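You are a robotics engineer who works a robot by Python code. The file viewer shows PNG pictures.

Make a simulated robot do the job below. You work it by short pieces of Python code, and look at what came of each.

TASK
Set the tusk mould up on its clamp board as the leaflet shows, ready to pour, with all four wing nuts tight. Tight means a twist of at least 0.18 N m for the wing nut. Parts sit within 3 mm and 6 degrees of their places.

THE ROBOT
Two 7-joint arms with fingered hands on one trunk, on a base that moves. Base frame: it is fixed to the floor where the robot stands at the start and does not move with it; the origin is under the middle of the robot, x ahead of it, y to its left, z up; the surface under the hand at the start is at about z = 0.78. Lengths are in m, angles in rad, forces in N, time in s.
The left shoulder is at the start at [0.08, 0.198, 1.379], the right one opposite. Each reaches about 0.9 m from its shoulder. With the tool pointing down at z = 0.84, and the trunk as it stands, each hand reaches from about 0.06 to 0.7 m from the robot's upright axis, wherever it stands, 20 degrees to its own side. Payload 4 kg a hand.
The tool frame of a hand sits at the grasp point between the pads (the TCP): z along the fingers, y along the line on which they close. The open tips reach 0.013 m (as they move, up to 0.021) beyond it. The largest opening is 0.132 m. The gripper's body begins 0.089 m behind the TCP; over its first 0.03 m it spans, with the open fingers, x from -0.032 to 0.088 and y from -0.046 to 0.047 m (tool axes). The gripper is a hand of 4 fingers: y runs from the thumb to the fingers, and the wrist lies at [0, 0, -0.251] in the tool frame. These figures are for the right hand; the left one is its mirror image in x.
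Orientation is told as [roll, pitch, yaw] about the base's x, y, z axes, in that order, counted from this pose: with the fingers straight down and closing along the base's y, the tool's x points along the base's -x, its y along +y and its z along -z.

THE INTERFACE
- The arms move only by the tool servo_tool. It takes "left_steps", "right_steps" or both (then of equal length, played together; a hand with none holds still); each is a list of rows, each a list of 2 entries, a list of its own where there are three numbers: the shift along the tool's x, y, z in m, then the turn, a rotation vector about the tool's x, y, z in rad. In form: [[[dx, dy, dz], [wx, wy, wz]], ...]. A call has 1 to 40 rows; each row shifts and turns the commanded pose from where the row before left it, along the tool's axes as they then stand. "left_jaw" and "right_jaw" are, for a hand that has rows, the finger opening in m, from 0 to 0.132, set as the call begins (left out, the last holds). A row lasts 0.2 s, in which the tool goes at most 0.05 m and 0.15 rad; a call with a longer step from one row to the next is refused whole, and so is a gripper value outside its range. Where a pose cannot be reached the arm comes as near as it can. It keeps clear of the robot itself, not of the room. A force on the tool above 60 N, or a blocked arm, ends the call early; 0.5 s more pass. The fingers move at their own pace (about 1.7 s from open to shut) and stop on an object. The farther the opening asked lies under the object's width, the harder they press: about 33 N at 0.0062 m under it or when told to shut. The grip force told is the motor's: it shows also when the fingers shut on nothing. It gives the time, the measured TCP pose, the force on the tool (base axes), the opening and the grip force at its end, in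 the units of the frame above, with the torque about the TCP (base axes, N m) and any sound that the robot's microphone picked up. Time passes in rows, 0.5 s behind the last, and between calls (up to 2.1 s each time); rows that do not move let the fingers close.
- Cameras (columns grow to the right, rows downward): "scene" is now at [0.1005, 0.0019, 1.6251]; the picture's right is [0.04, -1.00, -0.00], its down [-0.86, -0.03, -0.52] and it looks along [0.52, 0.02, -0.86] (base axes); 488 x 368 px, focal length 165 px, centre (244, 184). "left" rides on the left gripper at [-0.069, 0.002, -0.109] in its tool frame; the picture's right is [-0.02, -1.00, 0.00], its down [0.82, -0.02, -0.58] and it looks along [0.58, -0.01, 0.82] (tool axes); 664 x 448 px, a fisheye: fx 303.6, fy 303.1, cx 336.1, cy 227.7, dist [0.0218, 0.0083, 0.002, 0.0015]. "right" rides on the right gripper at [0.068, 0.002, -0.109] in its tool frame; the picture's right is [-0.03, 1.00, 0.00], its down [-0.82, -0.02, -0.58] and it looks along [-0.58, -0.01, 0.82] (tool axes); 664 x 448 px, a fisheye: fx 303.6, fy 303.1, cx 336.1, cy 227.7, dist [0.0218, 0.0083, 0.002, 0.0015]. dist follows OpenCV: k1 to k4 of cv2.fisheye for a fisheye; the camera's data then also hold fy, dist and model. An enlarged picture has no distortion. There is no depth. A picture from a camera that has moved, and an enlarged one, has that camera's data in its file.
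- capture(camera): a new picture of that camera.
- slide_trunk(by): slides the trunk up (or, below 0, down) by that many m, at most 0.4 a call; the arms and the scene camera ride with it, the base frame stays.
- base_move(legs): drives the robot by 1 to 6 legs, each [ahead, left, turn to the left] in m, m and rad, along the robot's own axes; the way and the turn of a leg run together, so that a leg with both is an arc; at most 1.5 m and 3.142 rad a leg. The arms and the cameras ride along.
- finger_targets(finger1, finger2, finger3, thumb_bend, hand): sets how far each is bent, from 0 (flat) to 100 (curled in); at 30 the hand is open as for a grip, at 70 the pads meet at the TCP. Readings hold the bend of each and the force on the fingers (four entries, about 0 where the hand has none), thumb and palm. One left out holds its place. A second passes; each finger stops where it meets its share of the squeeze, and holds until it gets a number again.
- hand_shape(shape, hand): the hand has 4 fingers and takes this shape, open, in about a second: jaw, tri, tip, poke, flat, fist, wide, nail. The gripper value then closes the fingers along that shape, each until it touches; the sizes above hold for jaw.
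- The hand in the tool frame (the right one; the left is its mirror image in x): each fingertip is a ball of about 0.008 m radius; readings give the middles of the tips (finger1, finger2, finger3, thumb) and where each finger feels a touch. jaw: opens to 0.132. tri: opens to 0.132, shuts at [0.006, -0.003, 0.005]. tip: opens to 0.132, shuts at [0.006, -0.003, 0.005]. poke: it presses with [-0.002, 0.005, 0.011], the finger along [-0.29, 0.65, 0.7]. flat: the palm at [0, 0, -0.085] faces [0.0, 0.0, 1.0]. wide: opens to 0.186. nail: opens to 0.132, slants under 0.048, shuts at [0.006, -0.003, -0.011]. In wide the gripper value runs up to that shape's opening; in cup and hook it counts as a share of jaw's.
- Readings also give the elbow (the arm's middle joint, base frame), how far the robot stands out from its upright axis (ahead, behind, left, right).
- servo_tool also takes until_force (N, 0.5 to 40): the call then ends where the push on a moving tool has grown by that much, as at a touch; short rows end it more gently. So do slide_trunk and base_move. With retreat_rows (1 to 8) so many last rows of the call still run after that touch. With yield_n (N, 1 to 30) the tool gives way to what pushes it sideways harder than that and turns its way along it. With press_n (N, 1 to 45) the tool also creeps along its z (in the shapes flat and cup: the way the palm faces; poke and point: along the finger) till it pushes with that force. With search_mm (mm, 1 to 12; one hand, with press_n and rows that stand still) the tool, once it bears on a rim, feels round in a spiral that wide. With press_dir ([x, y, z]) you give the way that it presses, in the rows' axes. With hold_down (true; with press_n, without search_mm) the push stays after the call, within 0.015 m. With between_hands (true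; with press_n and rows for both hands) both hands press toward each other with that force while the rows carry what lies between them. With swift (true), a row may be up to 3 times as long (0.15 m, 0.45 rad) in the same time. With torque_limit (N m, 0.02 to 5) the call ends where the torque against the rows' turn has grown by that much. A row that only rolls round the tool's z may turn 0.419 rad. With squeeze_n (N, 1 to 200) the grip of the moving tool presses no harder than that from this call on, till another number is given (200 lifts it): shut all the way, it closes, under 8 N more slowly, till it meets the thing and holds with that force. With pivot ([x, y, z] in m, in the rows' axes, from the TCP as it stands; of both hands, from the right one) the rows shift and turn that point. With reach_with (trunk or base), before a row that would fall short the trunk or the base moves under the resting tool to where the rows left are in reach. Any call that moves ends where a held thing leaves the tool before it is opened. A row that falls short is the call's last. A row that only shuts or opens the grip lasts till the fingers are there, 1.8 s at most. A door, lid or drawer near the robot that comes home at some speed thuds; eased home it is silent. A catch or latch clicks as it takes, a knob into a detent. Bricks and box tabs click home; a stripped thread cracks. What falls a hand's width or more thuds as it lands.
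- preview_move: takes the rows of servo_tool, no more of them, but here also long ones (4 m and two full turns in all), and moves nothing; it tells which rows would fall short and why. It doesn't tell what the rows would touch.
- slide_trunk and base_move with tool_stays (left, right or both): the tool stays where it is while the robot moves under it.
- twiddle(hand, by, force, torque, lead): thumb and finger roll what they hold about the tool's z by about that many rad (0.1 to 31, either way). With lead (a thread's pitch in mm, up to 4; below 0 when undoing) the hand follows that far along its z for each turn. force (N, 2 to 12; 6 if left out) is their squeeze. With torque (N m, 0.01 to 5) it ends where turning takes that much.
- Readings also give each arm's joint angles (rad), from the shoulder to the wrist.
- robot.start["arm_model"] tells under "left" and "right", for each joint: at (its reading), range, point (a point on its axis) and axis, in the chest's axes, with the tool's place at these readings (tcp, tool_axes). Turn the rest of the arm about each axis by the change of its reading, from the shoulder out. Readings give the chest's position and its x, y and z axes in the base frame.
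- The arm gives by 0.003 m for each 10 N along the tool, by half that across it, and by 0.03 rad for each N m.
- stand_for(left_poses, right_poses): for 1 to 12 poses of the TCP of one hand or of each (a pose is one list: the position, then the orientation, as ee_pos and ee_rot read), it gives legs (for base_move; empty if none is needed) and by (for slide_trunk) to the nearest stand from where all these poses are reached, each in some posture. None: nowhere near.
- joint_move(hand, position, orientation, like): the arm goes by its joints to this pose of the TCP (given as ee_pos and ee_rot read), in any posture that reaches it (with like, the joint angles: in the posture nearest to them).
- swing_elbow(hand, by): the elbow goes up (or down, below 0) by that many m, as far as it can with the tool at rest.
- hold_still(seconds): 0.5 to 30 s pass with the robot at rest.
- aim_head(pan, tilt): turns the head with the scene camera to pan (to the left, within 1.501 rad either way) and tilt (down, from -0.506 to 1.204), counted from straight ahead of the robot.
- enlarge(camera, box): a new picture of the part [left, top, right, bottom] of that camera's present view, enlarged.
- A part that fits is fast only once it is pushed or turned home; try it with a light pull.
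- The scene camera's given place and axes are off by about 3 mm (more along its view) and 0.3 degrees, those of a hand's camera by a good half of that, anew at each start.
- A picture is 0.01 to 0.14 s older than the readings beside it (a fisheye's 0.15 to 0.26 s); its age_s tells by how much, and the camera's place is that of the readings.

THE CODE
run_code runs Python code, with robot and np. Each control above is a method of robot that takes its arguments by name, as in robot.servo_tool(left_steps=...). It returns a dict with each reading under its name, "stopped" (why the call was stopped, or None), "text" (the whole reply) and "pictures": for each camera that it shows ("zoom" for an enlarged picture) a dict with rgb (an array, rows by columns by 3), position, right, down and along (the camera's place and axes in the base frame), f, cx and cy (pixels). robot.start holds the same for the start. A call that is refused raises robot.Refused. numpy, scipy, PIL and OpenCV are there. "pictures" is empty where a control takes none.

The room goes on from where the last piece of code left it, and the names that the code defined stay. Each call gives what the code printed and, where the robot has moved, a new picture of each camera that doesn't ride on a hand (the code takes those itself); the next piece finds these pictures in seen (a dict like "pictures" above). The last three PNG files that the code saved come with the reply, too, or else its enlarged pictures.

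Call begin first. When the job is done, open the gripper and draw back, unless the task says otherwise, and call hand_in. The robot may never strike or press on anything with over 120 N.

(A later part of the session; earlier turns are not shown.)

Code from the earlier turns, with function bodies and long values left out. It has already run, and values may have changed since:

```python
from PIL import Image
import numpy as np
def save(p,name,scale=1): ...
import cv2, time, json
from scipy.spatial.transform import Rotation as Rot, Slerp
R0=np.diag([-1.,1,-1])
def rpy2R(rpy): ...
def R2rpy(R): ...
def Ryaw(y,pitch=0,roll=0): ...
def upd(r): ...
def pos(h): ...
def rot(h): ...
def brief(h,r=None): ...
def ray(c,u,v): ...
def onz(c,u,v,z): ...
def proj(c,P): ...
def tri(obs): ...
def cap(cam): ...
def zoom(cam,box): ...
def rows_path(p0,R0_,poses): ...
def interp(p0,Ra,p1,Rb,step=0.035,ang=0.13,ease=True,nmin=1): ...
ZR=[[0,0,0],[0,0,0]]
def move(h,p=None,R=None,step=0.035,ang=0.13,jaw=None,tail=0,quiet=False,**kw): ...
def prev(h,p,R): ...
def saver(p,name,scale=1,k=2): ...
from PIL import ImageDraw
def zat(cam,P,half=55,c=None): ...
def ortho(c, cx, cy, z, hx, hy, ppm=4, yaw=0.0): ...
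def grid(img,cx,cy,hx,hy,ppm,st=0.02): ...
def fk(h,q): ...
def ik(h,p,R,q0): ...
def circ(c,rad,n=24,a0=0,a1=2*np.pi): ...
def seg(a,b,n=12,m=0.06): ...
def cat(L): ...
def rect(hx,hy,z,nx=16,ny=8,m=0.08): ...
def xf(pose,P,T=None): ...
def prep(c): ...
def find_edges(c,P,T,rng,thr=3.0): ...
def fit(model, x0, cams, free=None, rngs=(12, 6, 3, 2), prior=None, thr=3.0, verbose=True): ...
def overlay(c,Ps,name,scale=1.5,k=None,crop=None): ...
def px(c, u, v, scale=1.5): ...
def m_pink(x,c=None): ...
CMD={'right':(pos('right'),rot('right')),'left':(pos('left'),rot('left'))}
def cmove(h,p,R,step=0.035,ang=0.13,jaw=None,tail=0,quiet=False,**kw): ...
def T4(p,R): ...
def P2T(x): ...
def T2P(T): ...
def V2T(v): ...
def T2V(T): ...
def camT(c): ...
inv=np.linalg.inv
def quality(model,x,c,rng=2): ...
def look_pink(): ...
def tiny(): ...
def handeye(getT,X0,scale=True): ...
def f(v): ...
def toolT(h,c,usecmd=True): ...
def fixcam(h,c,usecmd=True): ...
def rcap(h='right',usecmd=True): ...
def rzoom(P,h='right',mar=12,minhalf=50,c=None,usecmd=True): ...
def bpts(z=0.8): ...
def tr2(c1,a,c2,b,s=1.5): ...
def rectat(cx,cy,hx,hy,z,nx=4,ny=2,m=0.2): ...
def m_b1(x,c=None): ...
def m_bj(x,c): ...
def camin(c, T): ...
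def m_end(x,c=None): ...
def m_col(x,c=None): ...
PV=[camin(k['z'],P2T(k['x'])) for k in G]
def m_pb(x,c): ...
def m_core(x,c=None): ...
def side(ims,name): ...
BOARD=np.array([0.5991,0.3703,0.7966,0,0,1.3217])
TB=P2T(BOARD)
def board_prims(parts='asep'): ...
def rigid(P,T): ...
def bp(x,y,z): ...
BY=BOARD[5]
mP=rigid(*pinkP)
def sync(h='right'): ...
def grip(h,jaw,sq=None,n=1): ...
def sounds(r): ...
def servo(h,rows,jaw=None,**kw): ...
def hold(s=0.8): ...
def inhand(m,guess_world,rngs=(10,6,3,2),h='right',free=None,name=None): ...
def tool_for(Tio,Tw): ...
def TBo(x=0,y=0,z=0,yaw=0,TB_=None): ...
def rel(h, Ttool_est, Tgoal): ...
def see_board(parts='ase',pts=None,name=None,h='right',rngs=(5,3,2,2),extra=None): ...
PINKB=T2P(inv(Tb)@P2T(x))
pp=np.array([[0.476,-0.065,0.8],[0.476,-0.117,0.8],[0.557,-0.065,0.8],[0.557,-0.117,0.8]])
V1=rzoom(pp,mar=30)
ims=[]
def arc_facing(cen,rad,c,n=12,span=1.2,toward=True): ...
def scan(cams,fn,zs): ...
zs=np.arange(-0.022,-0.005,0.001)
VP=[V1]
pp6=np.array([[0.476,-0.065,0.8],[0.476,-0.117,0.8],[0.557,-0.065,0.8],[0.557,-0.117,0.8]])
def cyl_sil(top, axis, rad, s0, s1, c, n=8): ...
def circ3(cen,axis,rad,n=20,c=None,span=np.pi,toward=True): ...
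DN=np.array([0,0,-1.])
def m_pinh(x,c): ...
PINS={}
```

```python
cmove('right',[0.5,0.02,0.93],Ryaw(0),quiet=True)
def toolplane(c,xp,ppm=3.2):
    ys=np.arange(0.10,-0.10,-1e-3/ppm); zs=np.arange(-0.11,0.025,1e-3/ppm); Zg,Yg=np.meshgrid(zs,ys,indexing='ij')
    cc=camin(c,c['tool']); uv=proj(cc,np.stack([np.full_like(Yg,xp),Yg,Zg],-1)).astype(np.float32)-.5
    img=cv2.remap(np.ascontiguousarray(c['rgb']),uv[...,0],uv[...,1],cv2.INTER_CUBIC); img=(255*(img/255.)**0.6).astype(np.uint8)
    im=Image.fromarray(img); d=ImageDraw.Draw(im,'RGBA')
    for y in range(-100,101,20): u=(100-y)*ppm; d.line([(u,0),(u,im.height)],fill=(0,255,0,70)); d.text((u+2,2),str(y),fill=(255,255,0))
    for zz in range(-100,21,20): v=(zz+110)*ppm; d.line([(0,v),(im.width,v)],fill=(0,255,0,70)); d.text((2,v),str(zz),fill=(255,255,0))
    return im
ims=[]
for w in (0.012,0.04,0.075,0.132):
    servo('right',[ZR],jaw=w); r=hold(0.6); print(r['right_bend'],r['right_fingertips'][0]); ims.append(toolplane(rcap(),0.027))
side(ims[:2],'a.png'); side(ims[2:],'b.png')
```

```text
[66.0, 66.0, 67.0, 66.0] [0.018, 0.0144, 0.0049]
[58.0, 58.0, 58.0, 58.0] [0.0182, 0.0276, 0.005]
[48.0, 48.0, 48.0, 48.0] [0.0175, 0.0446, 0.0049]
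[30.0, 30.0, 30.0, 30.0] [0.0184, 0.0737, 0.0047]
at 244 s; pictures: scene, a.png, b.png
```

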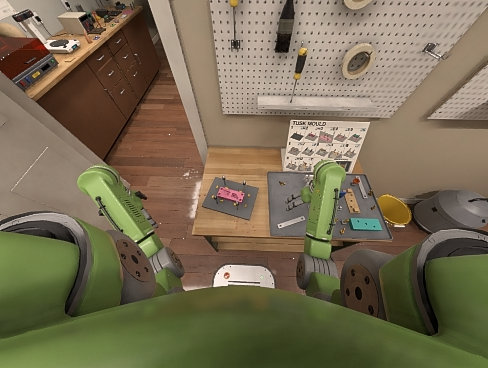

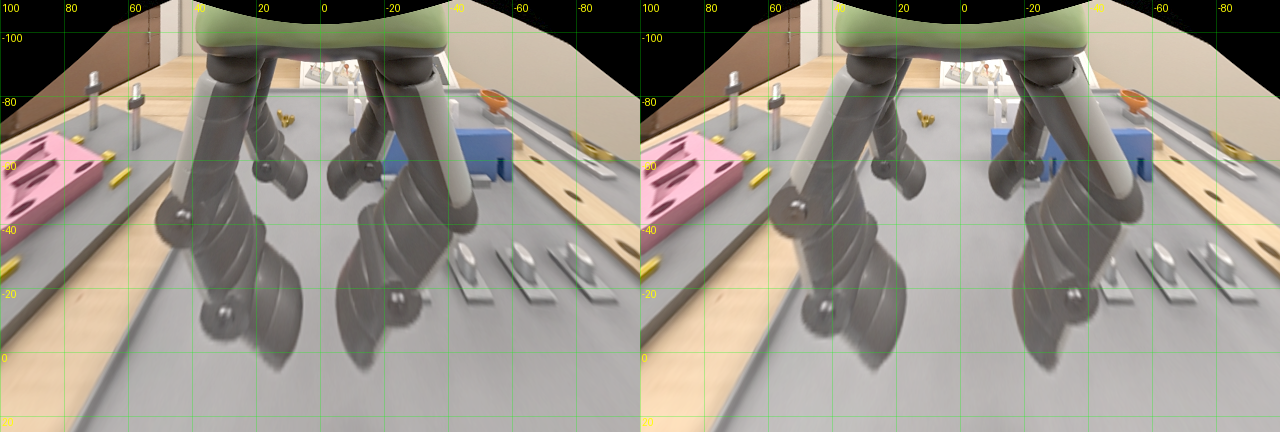

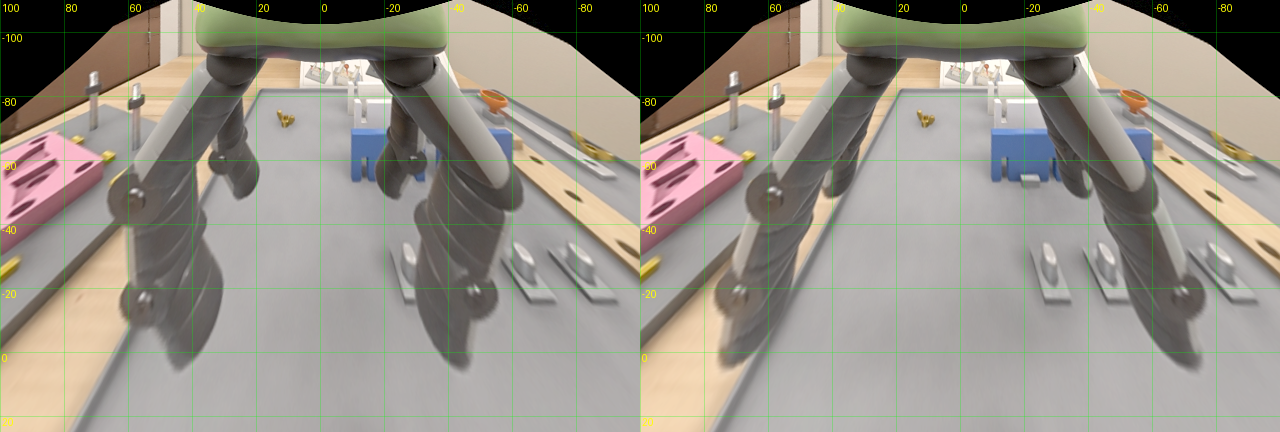

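```python
FW=np.array([0,12,40,75,132])*1e-3
FJ=np.array([[[28,-87],[39,-42],[23,-11],[8,5]],[[28,-87],[43,-43],[29,-12],[14,5]],[[28,-87],[51,-44],[41,-13],[28,5]],[[28,-87],[58,-48],[55,-15],[45,5]],[[28,-87],[59,-48],[69,-18],[74,5]]])*1e-3
def hand_spheres(w1,w2=None):
    w2=w1 if w2 is None else w2; S_=[];lab=[]
    for xx,w in ((0.018,w1),(-0.018,w2)):
        J=np.array([[np.interp(w,FW,FJ[:,i,k]) for k in range(2)] for i in range(4)])
        for sg in(-1,1):
            for i,(ra,rb) in enumerate([(0.011,0.0105),(0.0105,0.0095),(0.0095,0.008)]):
                for t in np.linspace(0,1,7):
                    q=J[i]*(1-t)+J[i+1]*t; S_.append([xx,sg*q[0],q[1],ra*(1-t)+rb*t]); lab.append(('A' if xx>0 else 'B')+str(i))
    for xx in np.linspace(-0.025,0.078,9):
        for yy in np.linspace(-0.037,0.037,7): S_.append([xx,yy,-0.099,0.01]); lab.append('palm')
    return np.array(S_),lab
def sd_box(P,T,h):
    q=np.abs((P-T[:3,3])@T[:3,:3])-h; return np.linalg.norm(np.maximum(q,0),axis=1)+np.minimum(q.max(1),0)
def sd_cyl(P,c,r,z0,z1):
    q=np.c_[np.hypot(P[:,0]-c[0],P[:,1]-c[1])-r,np.abs(P[:,2]-(z0+z1)/2)-(z1-z0)/2]; return np.linalg.norm(np.maximum(q,0),axis=1)+np.minimum(q.max(1),0)
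OB={}
def add_cyl(n,c,r,z0,z1): OB[n]=lambda P:sd_cyl(P,c,r,z0,z1)
def add_box(n,T,h): OB[n]=lambda P:sd_box(P,T,np.array(h))
ZB=BOARD[2]
for i in(-1,1):
    for j in(-1,1):
        add_cyl(f'stud{i}{j}',bp(i*.058,j*.062,0),0.004,ZB,ZB+.1012); add_cyl(f'collar{i}{j}',bp(i*.058,j*.062,0),0.0085,ZB+.066,ZB+.079)
def clear(p,R,w1,w2=None,skip=(),dz=(0,0.02,0.04,0.06,0.08)):
    Sp,lab=hand_spheres(w1,w2); best=(9,)
    for d in dz:
        P=Sp[:,:3]@R.T+p+[0,0,d]
        for n,f in OB.items():
            if any(n.startswith(s) for s in skip): continue
            v=f(P)-Sp[:,3]; k=np.argmin(v)
            if v[k]<best[0]: best=(v[k],n,lab[k])
    return (round(best[0]*1e3,1),)+best[1:]
A1=np.array([0.018,0,0.005])
def scan_yaw(tipw,w=(0.0,0.026),skip=()):
    out=[]
    for a in np.arange(-180,180,15):
        R=Ryaw(BY+np.radians(a)); p=tipw-R@A1
        out.append((int(a),min(clear(p,R,0.012,0,skip)[0],clear(p,R,w[1],w[1],skip)[0])))
    return out
print('coreL',scan_yaw(bp(.017,0,.0272+.008)))
add_cyl('coreL',bp(.017,0,0),0.006,ZB,ZB+.033)
print('coreR',scan_yaw(bp(-.017,0,.0272+.008)))
add_cyl('coreR',bp(-.017,0,0),0.006,ZB,ZB+.033)
for i,j in [(1,-1),(1,1),(-1,-1),(-1,1)]:
    print('dow',i,j,[(a,float(c)) for a,c in scan_yaw(bp(i*.06,j*.017,.0272+.008))]); add_cyl(f'dow{i}{j}',bp(i*.06,j*.017,0),0.006,ZB,ZB+.035)
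```

```text
coreL [(-180, np.float64(23.1)), (-165, np.float64(14.7)), (-150, np.float64(9.1)), (-135, np.float64(11.3)), (-120, np.float64(1.7)), (-105, np.float64(-1.8)), (-90, np.float64(7.4)), (-75, np.float64(16.4)), (-60, np.float64(19.9)), (-45, np.float64(11.3)), (-30, np.float64(9.1)), (-15, np.float64(1.3)), (0, np.float64(-1.8)), (15, np.float64(1.3)), (30, np.float64(9.1)), (45, np.float64(11.3)), (60, np.float64(19.9)), (75, np.float64(16.4)), (90, np.float64(7.4)), (105, np.float64(-1.8)), (120, np.float64(1.7)), (135, np.float64(11.3)), (150, np.float64(9.1)), (165, np.float64(14.7))]
coreR [(-180, np.float64(-1.8)), (-165, np.float64(1.3)), (-150, np.float64(9.1)), (-135, np.float64(10.4)), (-120, np.float64(4.9)), (-105, np.float64(0.4)), (-90, np.float64(-1.3)), (-75, np.float64(-1.8)), (-60, np.float64(1.7)), (-45, np.float64(-1.3)), (-30, np.float64(-5.2)), (-15, np.float64(-5.8)), (0, np.float64(-4.9)), (15, np.float64(-5.8)), (30, np.float64(-5.2)), (45, np.float64(-1.3)), (60, np.float64(1.7)), (75, np.float64(-1.8)), (90, np.float64(-1.3)), (105, np.float64(0.4)), (120, np.float64(4.9)), (135, np.float64(10.4)), (150, np.float64(9.1)), (165, np.float64(1.3))]
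dow 1 -1 [(-180, -15.8), (-165, -5.7), (-150, -7.0), (-135, -14.4), (-120, -13.4), (-105, -8.7), (-90, -5.7), (-75, -9.1), (-60, -14.7), (-45, -13.1), (-30, -3.2), (-15, -9.1), (0, -15.8), (15, -5.1), (30, 4.3), (45, 3.0), (60, 8.2), (75, 8.0), (90, 11.2), (105, 3.0), (120, -5.2), (135, -5.6), (150, -3.6), (165, -9.1)]
dow 1 1 [(-180, -15.8), (-165, -9.1), (-150, -3.6), (-135, -5.6), (-120, -6.3), (-105, -7.8), (-90, -5.7), (-75, -7.8), (-60, -6.3), (-45, -1.7), (-30, 4.2), (-15, -5.1), (0, -15.8), (15, -9.1), (30, -3.2), (45, -13.1), (60, -14.7), (75, -9.1), (90, -5.7), (105, -8.7), (120, -13.4), (135, -14.4), (150, -7.0), (165, -5.7)]
dow -1 -1 [(-180, -15.8), (-165, -9.1), (-150, -3.2), (-135, -13.1), (-120, -14.7), (-105, -9.1), (-90, -5.7), (-75, -8.7), (-60, -13.4), (-45, -14.4), (-30, -7.0), (-15, -5.7), (0, -15.8), (15, -9.1), (30, -3.6), (45, -5.6), (60, -5.2), (75, 3.0), (90, 11.2), (105, 8.0), (120, 8.2), (135, 3.0), (150, 4.3), (165, -5.1)]
dow -1 1 [(-180, -15.8), (-165, -5.1), (-150, 4.2), (-135, -1.7), (-120, -6.3), (-105, -7.8), (-90, -5.7), (-75, -7.8), (-60, -6.3), (-45, -5.6), (-30, -3.6), (-15, -9.1), (0, -15.8), (15, -5.7), (30, -7.0), (45, -14.4), (60, -13.4), (75, -8.7), (90, -5.7), (105, -9.1), (120, -14.7), (135, -13.1), (150, -3.2), (165, -9.1)]
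at 244 s; pictures: none, as the robot has not moved
```

```python
for k in list(OB):
    if k.startswith(('core','dow')): del OB[k]
def axis_of(x): return Rot.from_euler('xy',x[3:5]).apply(DN)
def mk_pin(L,rad=0.006,ch=0.0018,bottom=True,s0=0.004,s1=None,hold_=None):
    def m(x,c):
        top=x[:3]; ax=axis_of(x); d=c['position']-top; ang=np.arccos(-(d@ax)/np.linalg.norm(d))
        Ls=[circ3(top,ax,rad-ch,24,c,np.pi if ang<0.62 else 1.9),cyl_sil(top,ax,rad,s0,s1 or (L-ch-0.001),c,10)]
        if ang<0.62: Ls.append(circ3(top+ax*ch,ax,rad,14,c,1.3,False))
        if bottom: Ls.append(circ3(top+ax*(L-ch),ax,rad,16,c,1.3,True))
        return cat(Ls)
    return m
def pin_box(top,L,r=0.012): return np.array([top+[i*r,j*r,k] for i in(-1,1) for j in(-1,1) for k in(0.002,-L)])
TIP={'A':np.array([0.018,0,0.005]),'B':np.array([-0.018,0,0.005])}
def goto_tip(tipw,R,pair='A',**kw): return cmove('right',np.array(tipw)-R@TIP[pair],R,**kw)
def see_pin_in_holder(top,L,name=None,rngs=(14,8,4,3,2)):
    z=rzoom(pin_box(top,L,0.014),mar=4,minhalf=55)
    m=mk_pin(L,bottom=False,s1=L-0.007)
    x=fit(m,np.r_[top,0,0],[z],free=[0,1],rngs=rngs,verbose=False); q=quality(m,x,z,3)
    x2=fit(m,x,[z],free=[0,1,2],rngs=(3,2),verbose=False)
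    print('pin',np.round(x[:3]*1e3,2),'d',np.round((x[:3]-top)*1e3,2),'q',round(q,2),'| free z',np.round((x2[:3]-top)*1e3,2))
    im=overlay(z,m(x,z)[0],name,1)
    return x,z,q,im
top=np.array([0.4765,-0.0652,0.8055]); L=0.0215
Rp=Ryaw(0,-0.28)
goto_tip(top+[0,0,0.06],Rp,jaw=0.03,quiet=True)
goto_tip(top+[0,0,0.015],Rp,step=0.01); hold()
x,z,q,im=see_pin_in_holder(top,L); c=rcap(); side([im,Image.fromarray(c['rgb']).rotate(180)],'a.png')
```

```text
right t 246.0 p [ 0.4936 -0.0665  0.8321] rpy [ 0.002 -0.279 -0.002] F [1.1, -0.2, 0.5] T [-0.03, -0.02, 0.02] w 0.0297 g 0.1 stop None
Traceback (most recent call last):
  File "code36", line 28, in <module>
    x,z,q,im=see_pin_in_holder(top,L); c=rcap(); side([im,Image.fromarray(c['rgb']).rotate(180)],'a.png')
             ~~~~~~~~~~~~~~~~~^^^^^^^
  File "code36", line 19, in see_pin_in_holder
    x=fit(m,np.r_[top,0,0],[z],free=[0,1],rngs=rngs,verbose=False); q=quality(m,x,z,3)
  File "code12", line 45, in fit
    s=least_squares(f,x[free],loss='cauchy',f_scale=max(0.5,rng/4),x_scale='jac'); x[free]=s.x
  File "code12", line 42, in f
    e=[(((proj(c,model(xx,c)[0])-q)*n).sum(1))[ok] for c,(q,n,ok) in zip(cams,obs)]
          ~~~~~~~~~~~~~~~~~~~~~~^~
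ValueError: operands could not be broadcast together with shapes (58,2) (44,2)
at 247 s; pictures: scene, 469_zoom.png
```

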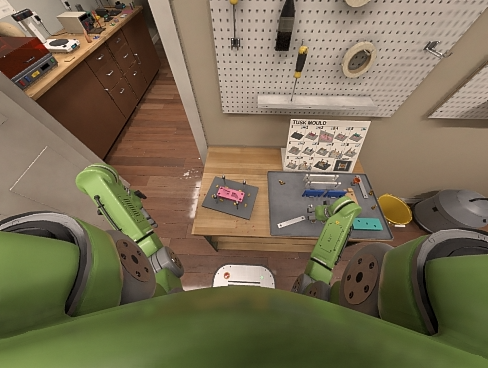

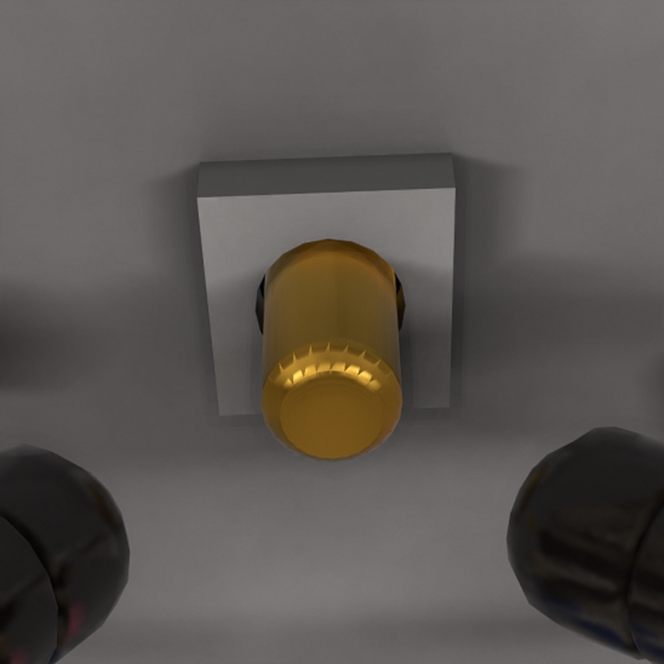

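```python
def torus_sil(cen,ax,R_,rf,c,n,span,toward,sgn):
    P,T=circ3(cen,ax,R_,n,c,span,toward); v=P-c['position']; v/=np.linalg.norm(v,axis=1,keepdims=True)
    N=np.cross(T,v); N/=np.linalg.norm(N,axis=1,keepdims=True); s=np.sign(((P-cen)/R_*N).sum(1)+sgn*(N@ax)); return P+rf*N*s[:,None],T
def mk_pin(L,rad=0.006,rf=0.002,bottom=True,s0=0.003,s1=None):
    def m(x,c):
        top=x[:3]; ax=axis_of(x); rr=rad if len(x)<6 else x[5]; LL=L if len(x)<7 else x[6]; f_=rf if len(x)<8 else x[7]
        Ls=[torus_sil(top+ax*f_,ax,rr-f_,f_,c,20,1.45,False,-1),cyl_sil(top,ax,rr,s0,s1 or (LL-f_-0.0005),c,10)]
        if bottom: Ls.append(torus_sil(top+ax*(LL-f_),ax,rr-f_,f_,c,20,1.45,True,1))
        return cat(Ls)
    return m
x,z,q,im=see_pin_in_holder(top,L); c=rcap(); side([im,Image.fromarray(c['rgb']).rotate(180)],'a.png')
m=mk_pin(L,bottom=False,s1=L-0.007)
xx=fit(m,np.r_[x,0.006,L,0.002],[z],free=[0,1,5,7],rngs=(3,2))
for n in PINS:
    xx=fit(m,np.r_[PINS[n][:3],0,0,0.006],VP,free=[0,1,2,5],rngs=(4,3))
```

```text
pin [475.69 -65.27 805.5 ] d [-0.81 -0.07  0.  ] q 0.78 | free z [-0.67 -0.07 -0.2 ]
fit n 38 of 40 med px 0.23 in1px 0.87 x [ 0.475  -0.0653  0.8055  0.      0.      0.0059  0.0215  0.0006] sd*1e3 [0.27 0.01 0.02 0.54]
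fit n 140 of 160 med px 0.87 in1px 0.61 x [ 0.4765 -0.0652  0.8041  0.      0.      0.0062] sd*1e3 [0.09 0.06 0.23 0.05]
fit n 144 of 160 med px 0.52 in1px 0.65 x [ 0.4771 -0.1172  0.804   0.      0.      0.006 ] sd*1e3 [0.04 0.03 0.11 0.03]
fit n 148 of 160 med px 0.37 in1px 0.71 x [ 0.5567 -0.065   0.8058  0.      0.      0.006 ] sd*1e3 [0.03 0.02 0.06 0.02]
fit n 144 of 160 med px 0.73 in1px 0.64 x [ 0.5571 -0.1171  0.8058  0.      0.      0.006 ] sd*1e3 [0.07 0.07 0.18 0.05]
at 247 s; pictures: a.png
```

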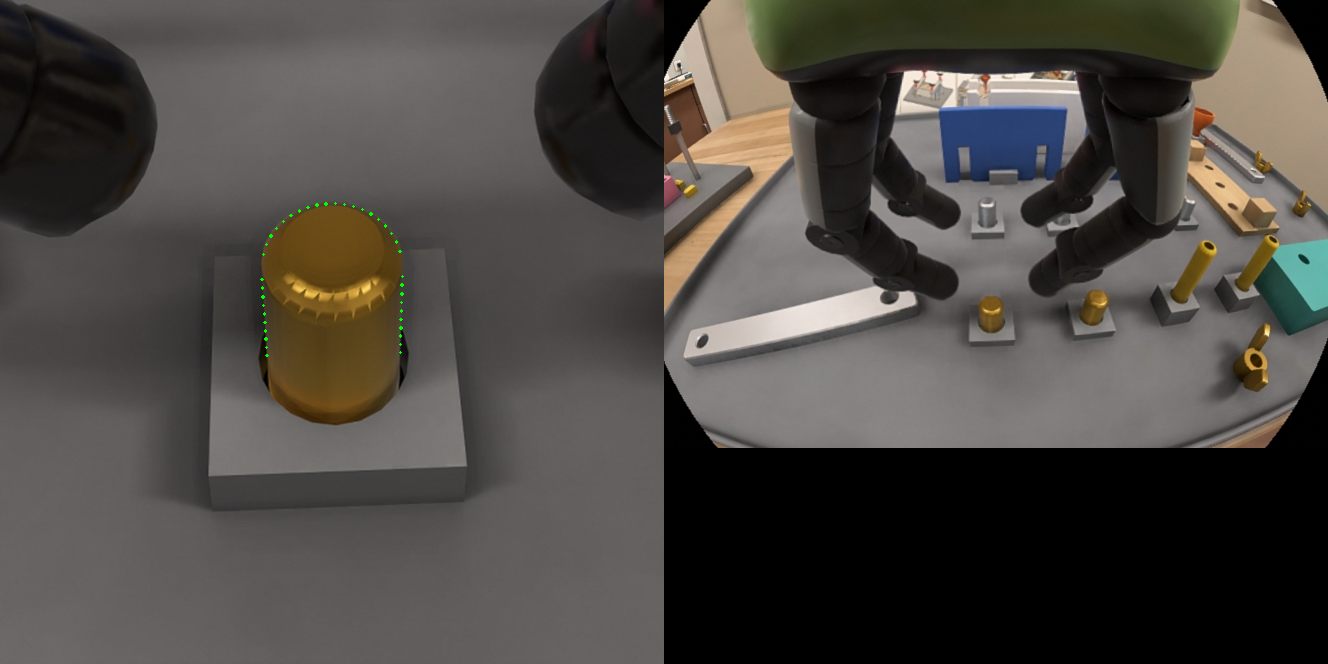

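```python
def m_holder(x,c=None):
    P,T=cat(rect(.011,.011,0,8,8,0.1)); return xf(x,P,T)
def m_cham(x,c):
    top=np.array(x[:3]); return cat([circ3(top,DN,x[3],20,c,1.7,True),circ3(top+DN*x[4],DN,0.006,14,c,1.3,False),cyl_sil(top,DN,0.006,0.003,0.013,c,8)])
for n in ('core1','core2','dow1','dow2'):
    cams=[]
    for c in VP+([z] if n=='core1' else []):
        h=fit(m_holder,[*PINS[n][5:7],0.789,0,0,0.005],[c],free=[0,1,5],rngs=(12,6,3),verbose=False); cams.append(camin(c,P2T(h)))
    x1=fit(m_cham,[0,0,PINS[n][2]-0.789,0.0043,0.0015],cams,rngs=(4,3,2),thr=1.5)
    x2=fit(mk_pin(L,bottom=False,s1=0.013),[0,0,PINS[n][2]-0.790,0,0,0.006,L,0.002],cams,free=[0,1,2,7],rngs=(4,3,2))
    if n=='core1': im=overlay(cams[-1],m_cham(x1,cams[-1])[0],None,2).crop((400,330,950,950))
im.save('a.png')
```

```text
fit n 221 of 250 med px 0.46 in1px 0.78 x [-0.     -0.      0.0171  0.0045  0.0029] sd*1e3 [0.03 0.02 0.11 0.05 0.12]
fit n 198 of 200 med px 0.32 in1px 0.88 x [ 0.     -0.      0.0157  0.      0.      0.006   0.0215  0.002 ] sd*1e3 [0.02 0.01 0.27 0.37]
fit n 189 of 200 med px 0.36 in1px 0.87 x [-0.     -0.      0.0162  0.0038  0.0022] sd*1e3 [0.02 0.02 0.11 0.03 0.13]
fit n 148 of 160 med px 0.32 in1px 0.89 x [0.     0.     0.0157 0.     0.     0.006  0.0215 0.0022] sd*1e3 [0.02 0.02 0.45 0.57]
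fit n 177 of 200 med px 0.39 in1px 0.74 x [-0.      0.      0.0189  0.0047  0.0026] sd*1e3 [0.03 0.02 0.1  0.06 0.12]
fit n 139 of 160 med px 0.29 in1px 0.83 x [0.     0.     0.0205 0.     0.     0.006  0.0215 0.0082] sd*1e3 [0.03 0.02 0.3  0.46]
fit n 184 of 200 med px 0.44 in1px 0.80 x [0.     0.     0.0188 0.0046 0.0025] sd*1e3 [0.04 0.03 0.13 0.07 0.14]
fit n 149 of 160 med px 0.38 in1px 0.83 x [ 0.      0.      0.0147  0.      0.      0.006   0.0215 -0.0017] sd*1e3 [0.03 0.02 0.41 0.56]
at 247 s; pictures: a.png
```

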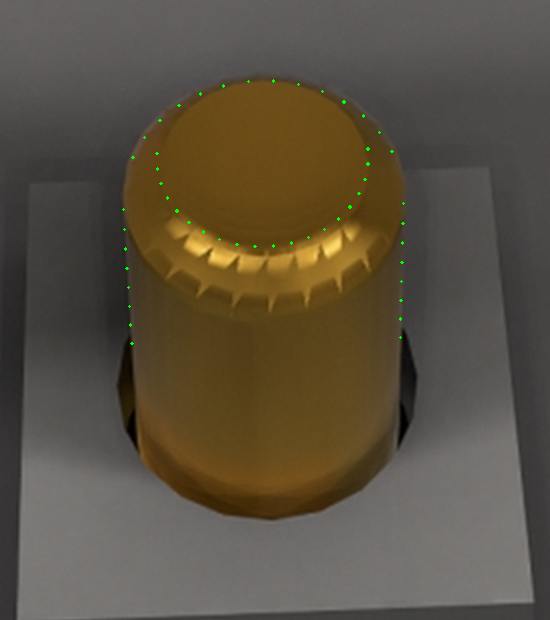

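```python
def mk_pin(Lr,rad=0.006,bottom=True,s1=None,span=1.35):
    def m(x,c):
        top=x[:3]; ax=axis_of(x); rr=rad if len(x)<6 else x[5]; LL=Lr if len(x)<7 else x[6]
        Ls=[circ3(top,ax,rr,20,c,span,False),cyl_sil(top,ax,rr,0.001,s1 or (LL-0.0005),c,10)]
        if bottom: Ls.append(circ3(top+ax*LL,ax,rr,20,c,span,True))
        return cat(Ls)
    return m
def see_pin_in_holder(top,name=None,rngs=(14,8,4,3),hz=0.789,hw=0.011,rad=0.006):
    z=rzoom(pin_box(top,top[2]-0.784,0.014),mar=4,minhalf=55)
    mh=lambda x,c=None: xf(x,*cat(rect(hw,hw,0,8,8,0.1)))
    h=fit(mh,[top[0],top[1],hz,0,0,0.005],[z],free=[0,1,5],rngs=(20,)+rngs,verbose=False); h=fit(mh,h,[z],free=[0,1,2,5],rngs=(3,2),prior=[9,9,3e-4,9,9,9],verbose=False)
    m=mk_pin(0.018,rad,bottom=False,s1=top[2]-hz-0.001)
    x=fit(m,np.r_[h[0],h[1],h[2]+top[2]-hz,0,0],[z],free=[0,1],rngs=(8,4,3),verbose=False); q=quality(m,x,z,3)
    print('holder d',np.round((h[:3]-[top[0],top[1],hz])*1e3,2),'q',round(quality(mh,h,z),2),'pin d',np.round((x[:3]-top)*1e3,2),'q',round(q,2))
    return x,z,q,overlay(z,[m(x,z)[0],mh(h)[0]],name,0.8)
def tip_err(z,target,pair): return target-(z['tool']@np.r_[TIP[pair],1])[:3]
def shift(d,**kw): return cmove('right',CMD['right'][0]+d,CMD['right'][1],**kw)
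top=np.array([0.4765,-0.0652,0.8032]); pair='A'
x,z,q,im0=see_pin_in_holder(top)
d=tip_err(z,x[:3]-[0,0,0.0015],pair); print(d)
shift(d*[1,1,0],quiet=True); shift(d*[0,0,1],step=0.004,until_force=3); hold()
x,z,q,im=see_pin_in_holder(top); d=tip_err(z,x[:3]-[0,0,0.0015],pair); print('left',d*1e3)
side([im0,im],'a.png')
```

```text
holder d [-0.66 -0.12  0.73] q 0.81 pin d [-0.78 -0.11  0.73] q 0.7
[-0.0006  0.0012 -0.0201]
right t 248.9 p [ 0.4922 -0.0644  0.812 ] rpy [ 0.002 -0.279 -0.002] F [-0.6, -0.2, -1.4] T [0.0, 0.02, 0.01] w 0.0299 g 0.1 stop None
holder d [-0.14  0.56 -0.55] q 0.81 pin d [-0.03  0.55 -0.55] q 0.85
left [ 0.308  -0.154  -0.0437]
at 250 s; pictures: scene, a.png
```

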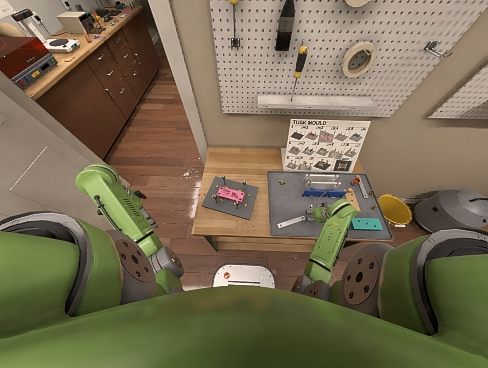

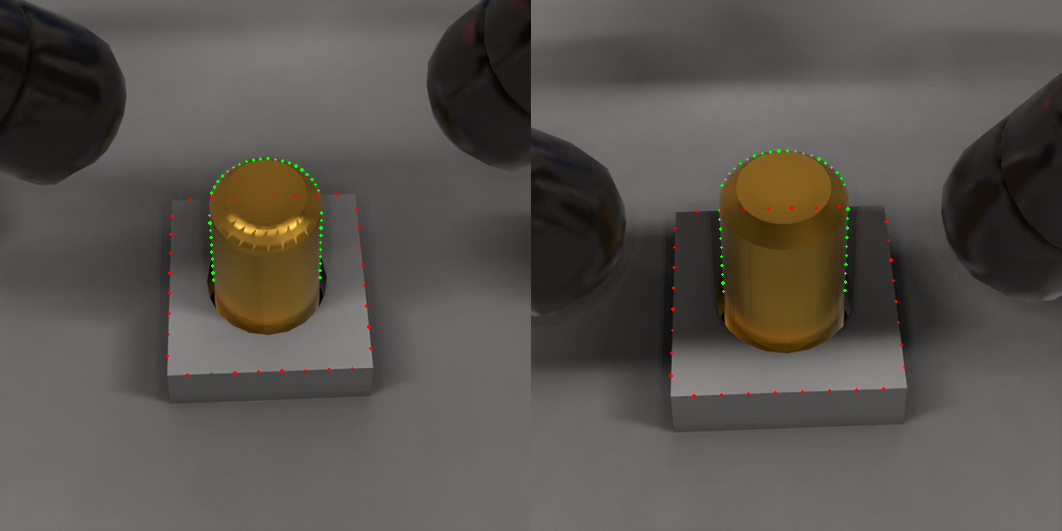

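```python
def pin_in_hand(guess,Lr,rad=0.006,free=(0,1,2,3,4),name=None,rngs=(10,6,3,2)):
    z=rzoom(pin_box(guess[:3],Lr+0.003,0.009),mar=4,minhalf=55); m=mk_pin(Lr,rad)
    g=np.array(guess,float); pr=[1e-3,1e-3,5e-4,.1,.1,1e-3,1e-2][:len(g)]
    x=fit(m,g,[z],free=list(free),rngs=rngs,prior=pr,verbose=False); q=quality(m,x,z,3); Ti=inv(z['tool'])
    topT=(Ti@np.r_[x[:3],1])[:3]; axT=Ti[:3,:3]@axis_of(x)
    print('pin top in tool',np.round(topT*1e3,2),'tilt mrad',np.round(x[3:5]*1e3,1),np.round(x[5:]*1e3,2),'q',round(q,2))
    return topT,axT,x,z,overlay(z,m(x,z)[0],name,0.8)
shift(d*[1,1,0],quiet=True)
r=grip('right',0.007,8,2); hold(0.5)
shift([0,0,0.012],step=0.002,quiet=True); shift([0,0,0.03],step=0.008); r=hold(); print(r['right_finger forces'],r['right_fingertips'])
g=T4(*CMD['right'])@np.r_[TIP[pair],1]; g=np.r_[g[:3]+[0,0,0.0015],0,0]
topT,axT,x,z,im=pin_in_hand(np.r_[g,0.006,0.017],0.017,free=(0,1,2,6),name=None); Image.fromarray(z['rgb']).rotate(180).save('b.png'); side([im,Image.fromarray(z['rgb']).rotate(180)],'b.png')
```

```text
right t 251.7 p [ 0.492  -0.0642  0.8117] rpy [ 0.002 -0.279 -0.002] F [0.8, 0.7, -0.3] T [0.02, -0.04, 0.0] w 0.01 g 4.9 stop None
  fingers [2.9, 0.0, 0.1, 0.0, 2.9, 0.0] [[0.0181, 0.0106, 0.0043], [-0.0182, 0.0073, 0.0026], [-0.0176, -0.0073, 0.0028], [0.0179, -0.014, 0.0056]] [[0.017, 0.0057, 0.0051], None, None, [0.0174, -0.0069, 0.0048]]
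right t 255.1 p [ 0.4941 -0.0639  0.8535] rpy [ 0.    -0.281 -0.002] F [-0.7, -0.9, -0.2] T [0.03, 0.05, -0.03] w 0.008 g 5.3 stop None
[4.6, 0.0, 0.1, 0.1, 4.5, 0.0] [[0.018, 0.012, 0.0045], [-0.0184, 0.0056, 0.0031], [-0.0183, -0.0059, 0.0026], [0.0179, -0.014, 0.0056]]
pin top in tool [16.48 -1.02  6.41] tilt mrad [0. 0.] [ 6.  17.2] q 0.48
at 256 s; pictures: scene, b.png
```

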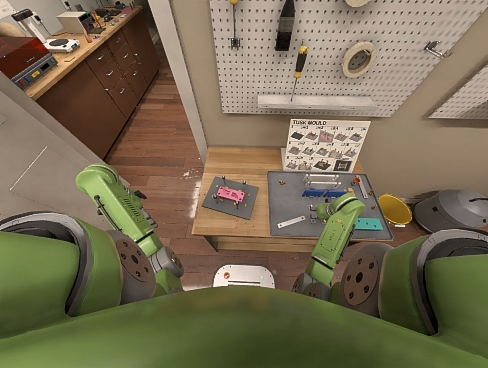

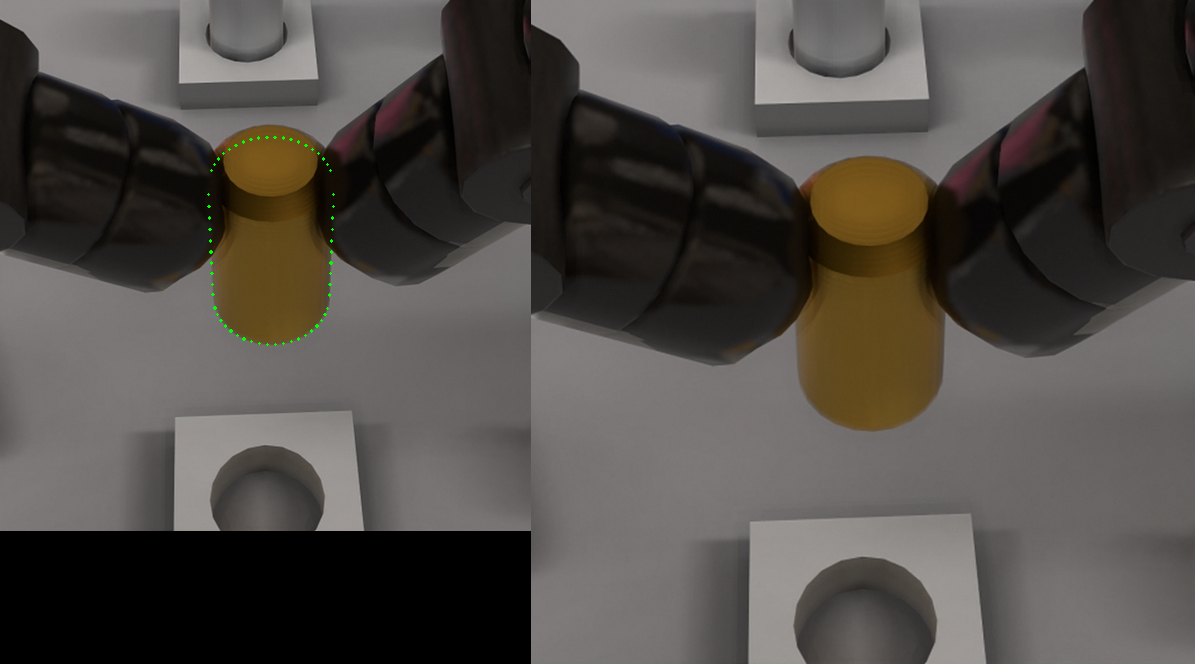

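```python
def mk_pin2(Lr,rad=0.006,rt=0.00445,ch=0.002,s0=0.008):
    def m(x,c):
        top=x[:3]; ax=axis_of(x); LL=Lr if len(x)<6 else x[5]; r2=rt if len(x)<7 else x[6]; c2=ch if len(x)<8 else x[7]
        return cat([circ3(top-ax*c2,ax,r2,32,c),circ3(top,ax,rad,10,c,0.7,True),cyl_sil(top,ax,rad,s0,Lr-0.001,c,10),circ3(top+ax*LL,ax,rad,20,c,1.35,True)])
    return m
def multifit(m,g,cams,free,jit,n=8,rngs=(10,6,3,2),prior=None,good=0.85,thr=2.0):
    best=None; rs=np.random.RandomState(0)
    for s in range(n):
        g2=np.array(g,float)+(rs.randn(len(g))*np.array(jit) if s else 0)
        x=fit(m,g2,cams,free=free,rngs=rngs,prior=prior,verbose=False,thr=thr); q=np.mean([quality(m,x,c,3) for c in cams])
        if best is None or q>best[0]: best=(q,x)
        if q>good: break
    return best[1],best[0]
m=mk_pin2(0.017)
x,q=multifit(m,np.r_[g,0.017,0.00445,0.002],[z],[0,1,2,5,6,7],[.001,.001,.0003,0,0,0,0,0],prior=[9,9,3e-4,9,9,9,9,9]); print(np.round(x*1e3,2),q,(inv(z['tool'])@np.r_[x[:3],1])*1e3)
overlay(z,m(x,z)[0],None,1.5).crop((300,180,700,700)).save('a.png')
```

```text
[478.88 -65.05 843.86   0.     0.    19.04   4.43   1.65] 0.7804878048780488 [  16.0369   -0.994     4.4454 1000.    ]
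at 256 s; pictures: a.png
```

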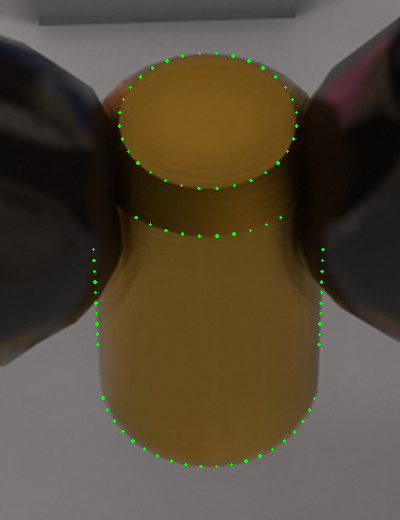

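```python
def pin_in_hand(topT,axT,Lr,rad=0.006,rt=0.00443,ch=0.00165,free=(0,1,3,4),s0=0.008,jit=0.001):
    # depth is held by the height along the tool's z
    T=rcap()['tool']; w=(T@np.r_[topT,1])[:3]
    z=rzoom(pin_box(w,Lr+0.003,0.009),mar=4,minhalf=55); ct=camin(z,z['tool']@T4([0,0,0],R0))   # tool frame, z up
    a=R0@axT; g=np.r_[R0@topT,np.arcsin(a[1]),np.arctan2(-a[0],-a[2])]
    m=mk_pin2(Lr,rad,rt,ch,s0); x,q=multifit(m,g,[ct],list(free),[jit,jit,0,0.02,0.02],prior=[9,9,9,0.2,0.2],good=0.75)
    t2=R0@x[:3]; a2=R0@axis_of(x); aw=z['tool'][:3,:3]@a2
    print('pin top in tool',np.round(t2*1e3,2),'bottom',np.round((t2+a2*Lr)*1e3,2),'world axis',np.round(aw,3),'q',round(q,2))
    return t2,a2,z,overlay(ct,m(x,ct)[0],None,0.8)
axT=CMD['right'][1].T@DN; topT=np.array([0.0165,-0.001,0.0035]); LrC=0.0189
topT,axT,z,im0=pin_in_hand(topT,axT,LrC)
# right core first, seen from the right end of the board
Rc=Ryaw(BY,-0.28); hole=bp(-0.017+PINKB[0],PINKB[1],0.0272-0.0101)
def pose_for_pin(R,bottom_w): return bottom_w-R@(topT+axT*(LrC+0.00165))
print(clear(pose_for_pin(Rc,hole),Rc,0.012,0),clear(pose_for_pin(Rc,hole),Rc,0.026))
cmove('right',[0.49,-0.06,0.95],Rp,step=0.02,quiet=True)
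cmove('right',pose_for_pin(Rc,hole+[0,0,0.11]),Rc,step=0.025,ang=0.1,quiet=True); hold()
topT,axT,z,im=pin_in_hand(topT,axT,LrC); side([im0,im],'a.png')
```

```text
pin top in tool [16.44 -0.95  3.5 ] bottom [21.62 -1.   21.68] world axis [ 0.002 -0.002 -1.   ] q 0.66
(np.float64(13.4), 'collar-11', 'A0') (np.float64(11.2), 'collar-11', 'A0')
pin top in tool [15.53 -0.82  3.5 ] bottom [20.6  -0.67 21.71] world axis [-0.006  0.008 -1.   ] q 0.56
at 263 s; pictures: scene, a.png
```

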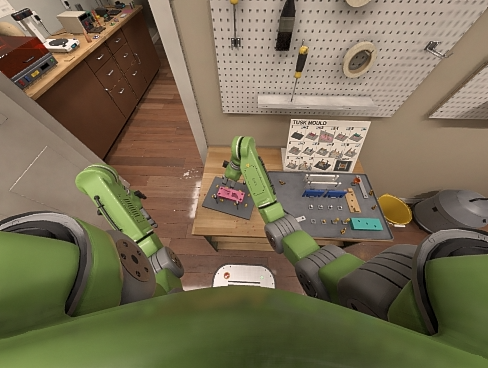

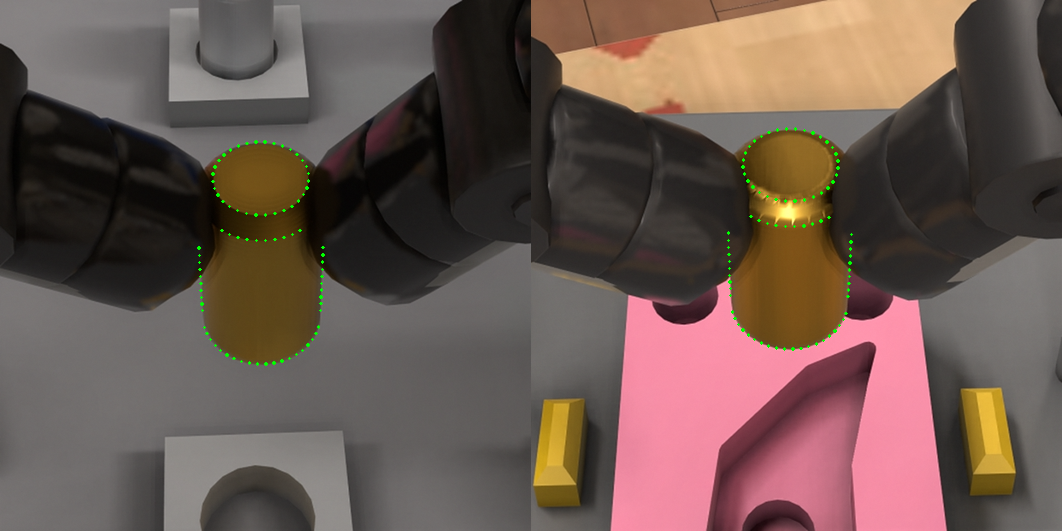

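```python
def see_obj(m,Tg,pts=None,prior=(1e-3,1e-3,4e-4,1e-3,1e-3,1.5e-3),rngs=(6,4,2,2),lim=(120,544,2,375),label='obj',free=None):
    c=rcap(); g=T2P(Tg); P=m(g)[0] if pts is None else pts; uv=proj(c,P); ins=(uv[:,0]>lim[0])&(uv[:,0]<lim[1])&(uv[:,1]>lim[2])&(uv[:,1]<lim[3])
    z=rzoom(P[ins],c=c,mar=6); x=fit(m,g,[z],rngs=rngs,prior=prior,verbose=False,free=free); q=quality(m,x,z)
    print(label,'d',np.round((x-g)*1e3,2),'q',round(q,2)); return P2T(x),z,q
TPK=TB@P2T(PINKB)
def pin_align(hole_local,Lr,height,ch=0.00165,m=mP,Tg=None,**kw):
    global topT,axT
    Tp,z,q=see_obj(m,TPK if Tg is None else Tg,label='target')
    topT,axT,z2,im=pin_in_hand(topT,axT,Lr,ch=ch,**kw)
    bot=(z['tool']@np.r_[topT+axT*(Lr+ch),1])[:3]; hw=(Tp@np.r_[hole_local,1])[:3]
    d=hw+[0,0,height]-bot; print('   needed shift mm',np.round(d*1e3,2)); return d,z,Tp,im
hl=np.array([-0.017,0,-0.0101])
cmove('right',pose_for_pin(Rc,hole+[0,0,0.006]),Rc,step=0.025,quiet=True); hold(0.5)
d,z,Tp,im0=pin_align(hl,LrC,0.003)
ok=np.abs(d[:2]).max()<0.004
if ok:
    shift(d,quiet=True); hold(0.5)
    d,z,Tp,im=pin_align(hl,LrC,0.003)
    if np.abs(d[:2]).max()>0.0002: shift(d*[1,1,0],quiet=True)
    r=shift([0,0,-0.007],step=0.002,until_force=3); print(r['right_finger forces'])
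    d,z,Tp,im=pin_align(hl,LrC,0.0)
side([im,overlay(z,mP(T2P(Tp))[0],None,1)],'a.png')
```

```text
target d [-0.28  0.24 -0.41 -0.02 -2.47 -0.16] q 0.6
pin top in tool [15.5  -0.61  3.5 ] bottom [20.72 -0.88 21.66] world axis [ 0.014 -0.006 -1.   ] q 0.63
   needed shift mm [-0.61  0.8  -3.81]
target d [-0.71 -0.06 -0.41  0.01 -1.29 -0.09] q 0.59
pin top in tool [15.31 -0.66  3.5 ] bottom [20.65 -0.52 21.63] world axis [-0.01  -0.006 -1.   ] q 0.56
   needed shift mm [-0.16 -0.19 -0.03]
  >> ["stopped in row 3 (right hand): the force on the tool changed by as much as was asked; the commanded pose now lies on the row's line, as far along as the tool got"]
!! off by [ 0.0019 -0.0001  0.0077] stopped in row 3 (right hand): the force on the tool changed by as much as was asked; the commanded pose now lies on the row's line, as far along as the tool got []
right t 267.5 p [0.5992 0.3678 0.8448] rpy [-0.002 -0.278  1.324] F [0.8, 0.7, 0.2] T [0.0, 0.01, -0.01] w 0.0072 g 4.5 stop stopped in row 3 (right hand): the force on the tool changed by as much as was asked; the commanded pose now lies on the row's line, as far along as the tool got
[3.8, 0.0, 0.0, 0.1, 4.0, 0.0]
target d [-0.19  0.51  0.45 -0.09 -1.99 -0.09] q 0.6
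pin top in tool [14.98 -0.64  3.5 ] bottom [20.4  -0.98 21.6 ] world axis [ 0.015 -0.018 -1.   ] q 0.59
   needed shift mm [-1.14  0.03 -2.02]
at 267 s; pictures: scene, a.png
```

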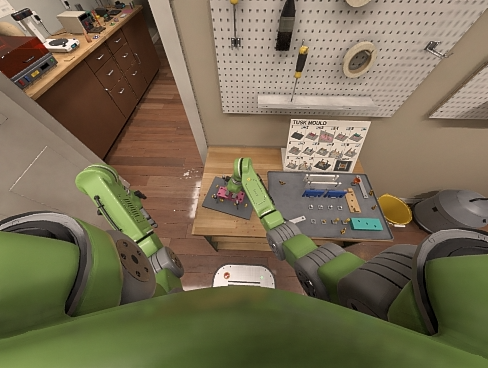

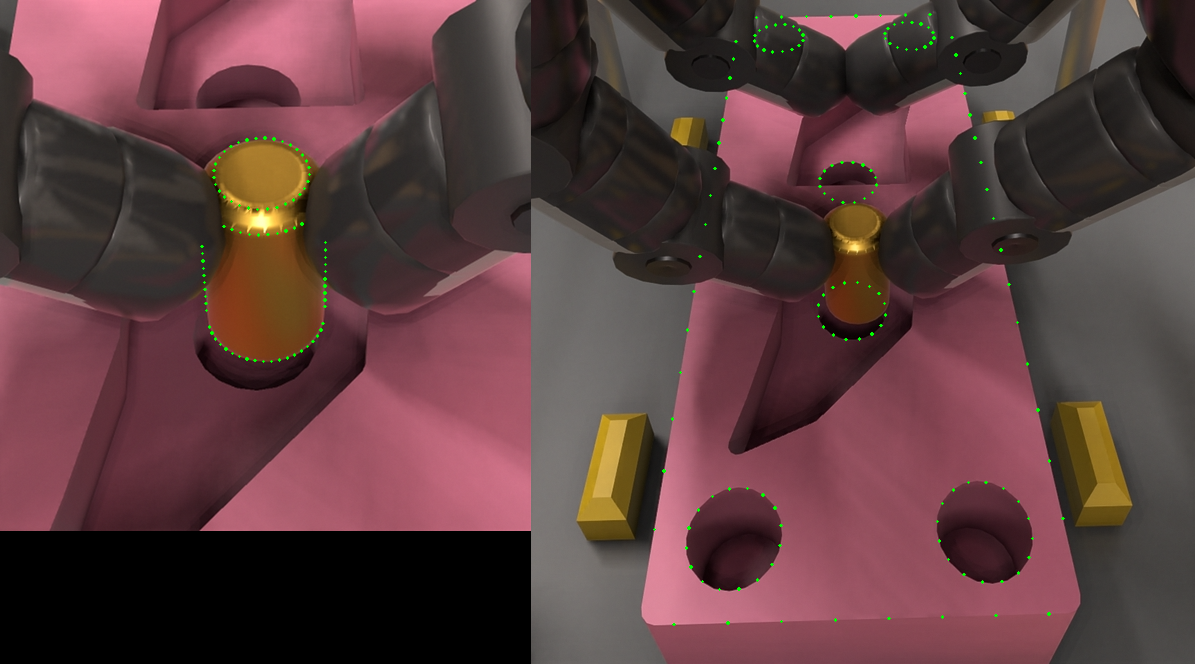

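```python
hold(0.5); sync()
d,z,Tp,im=pin_align(hl,LrC,0.002)
shift(d,quiet=True); hold(0.5)
d,z,Tp,im=pin_align(hl,LrC,0.002)
tipz=(inv(Tp)@z['tool']@np.r_[TIP['A'],1])[2]; print('ball centre over the top',tipz*1e3)
shift([d[0],d[1],0.0075-tipz],step=0.002); r=hold(0.5); print(r['right_mean force'],r['right_finger forces'],r.get('right_touch'))
d,z,Tp,im=pin_align(hl,LrC,0.0)
im.save('a.png')
```

```text
target d [-0.56  0.45  0.25 -0.08 -0.8   0.16] q 0.55
pin top in tool [15.08 -0.47  3.5 ] bottom [20.48 -0.87 21.61] world axis [ 0.019 -0.017 -1.   ] q 0.56
   needed shift mm [-0.73  0.08 -0.14]
target d [-1.   -0.2  -0.39  0.05 -2.28 -0.19] q 0.6
pin top in tool [15.01 -0.61  3.5 ] bottom [20.43 -1.1  21.6 ] world axis [ 0.022 -0.019 -1.   ] q 0.59
   needed shift mm [-0.4   0.28 -0.12]
ball centre over the top 10.303186075032068
right t 270.1 p [0.597  0.3673 0.8422] rpy [-0.004 -0.275  1.324] F [1.4, -0.1, 5.6] T [-0.14, -0.07, 0.0] w 0.0076 g 1.3 stop None
[1.62, 0.09, 5.4] [3.0, 0.0, 0.0, 0.1, 8.7, 0.1] [[0.0164, 0.0035, 0.0058], None, None, [0.021, -0.012, 0.0107]]
target d [-0.82  0.8  -1.46  0.05 -2.64 -0.42] q 0.59
pin top in tool [14.74 -0.8   3.5 ] bottom [20.3  -1.11 21.56] world axis [ 0.014 -0.026 -1.   ] q 0.52
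   needed shift mm [-0.59  0.27 -1.95]
at 271 s; pictures: scene, a.png
```

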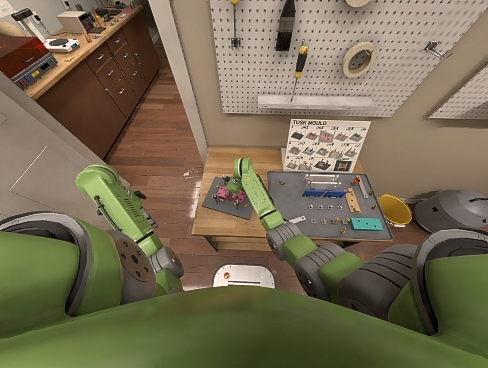

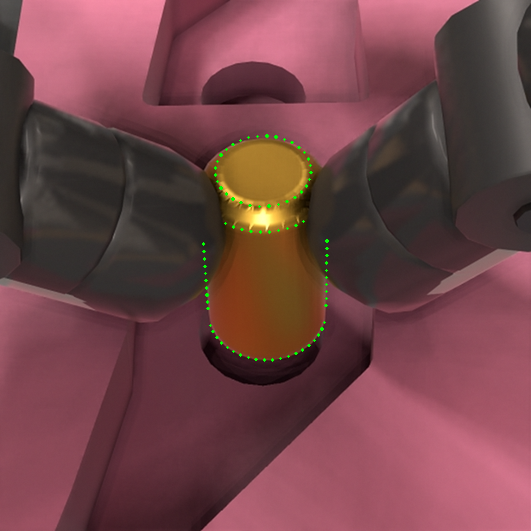

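```python
shift([d[0],d[1],0.0012],quiet=True); r=hold(0.5); print(r['right_mean force'])
d,z,Tp,im0=pin_align(hl,LrC,0.002)
if np.abs(d[:2]).max()>0.0004:
    shift([d[0],d[1],0],quiet=True); r=hold(0.5); d,z,Tp,im0=pin_align(hl,LrC,0.002)
if np.abs(d[:2]).max()<0.0007:
    grip('right',0.014); hold(0.5)
    z=rzoom(pin_box(hole+[0,0,0.015],0.02,0.012),mar=4,minhalf=55)
    side([im0,Image.fromarray(z['rgb']).rotate(180)],'a.png')
```

```text
[1.38, 1.34, 4.27]
target d [-1.12  0.53 -1.2   0.15 -1.75 -0.01] q 0.62
pin top in tool [14.74 -1.21  3.5 ] bottom [20.5  -1.16 21.5 ] world axis [-0.008 -0.031 -0.999] q 0.54
   needed shift mm [-0.28  0.08 -0.16]
right t 273.6 p [0.5973 0.3675 0.8438] rpy [ 0.    -0.277  1.321] F [0.7, 0.5, 0.8] T [0.0, 0.02, -0.01] w 0.0143 g 0.3 stop None
  fingers [0.4, 0.0, 0.0, 0.0, 0.0, 0.1] [[0.0182, 0.0144, 0.0049], [-0.0176, 0.0109, 0.0045], [-0.0183, -0.0111, 0.0046], [0.0179, -0.0169, 0.0044]] [[0.023, 0.0124, 0.0138], None, None, None]
at 274 s; pictures: scene, a.png
```

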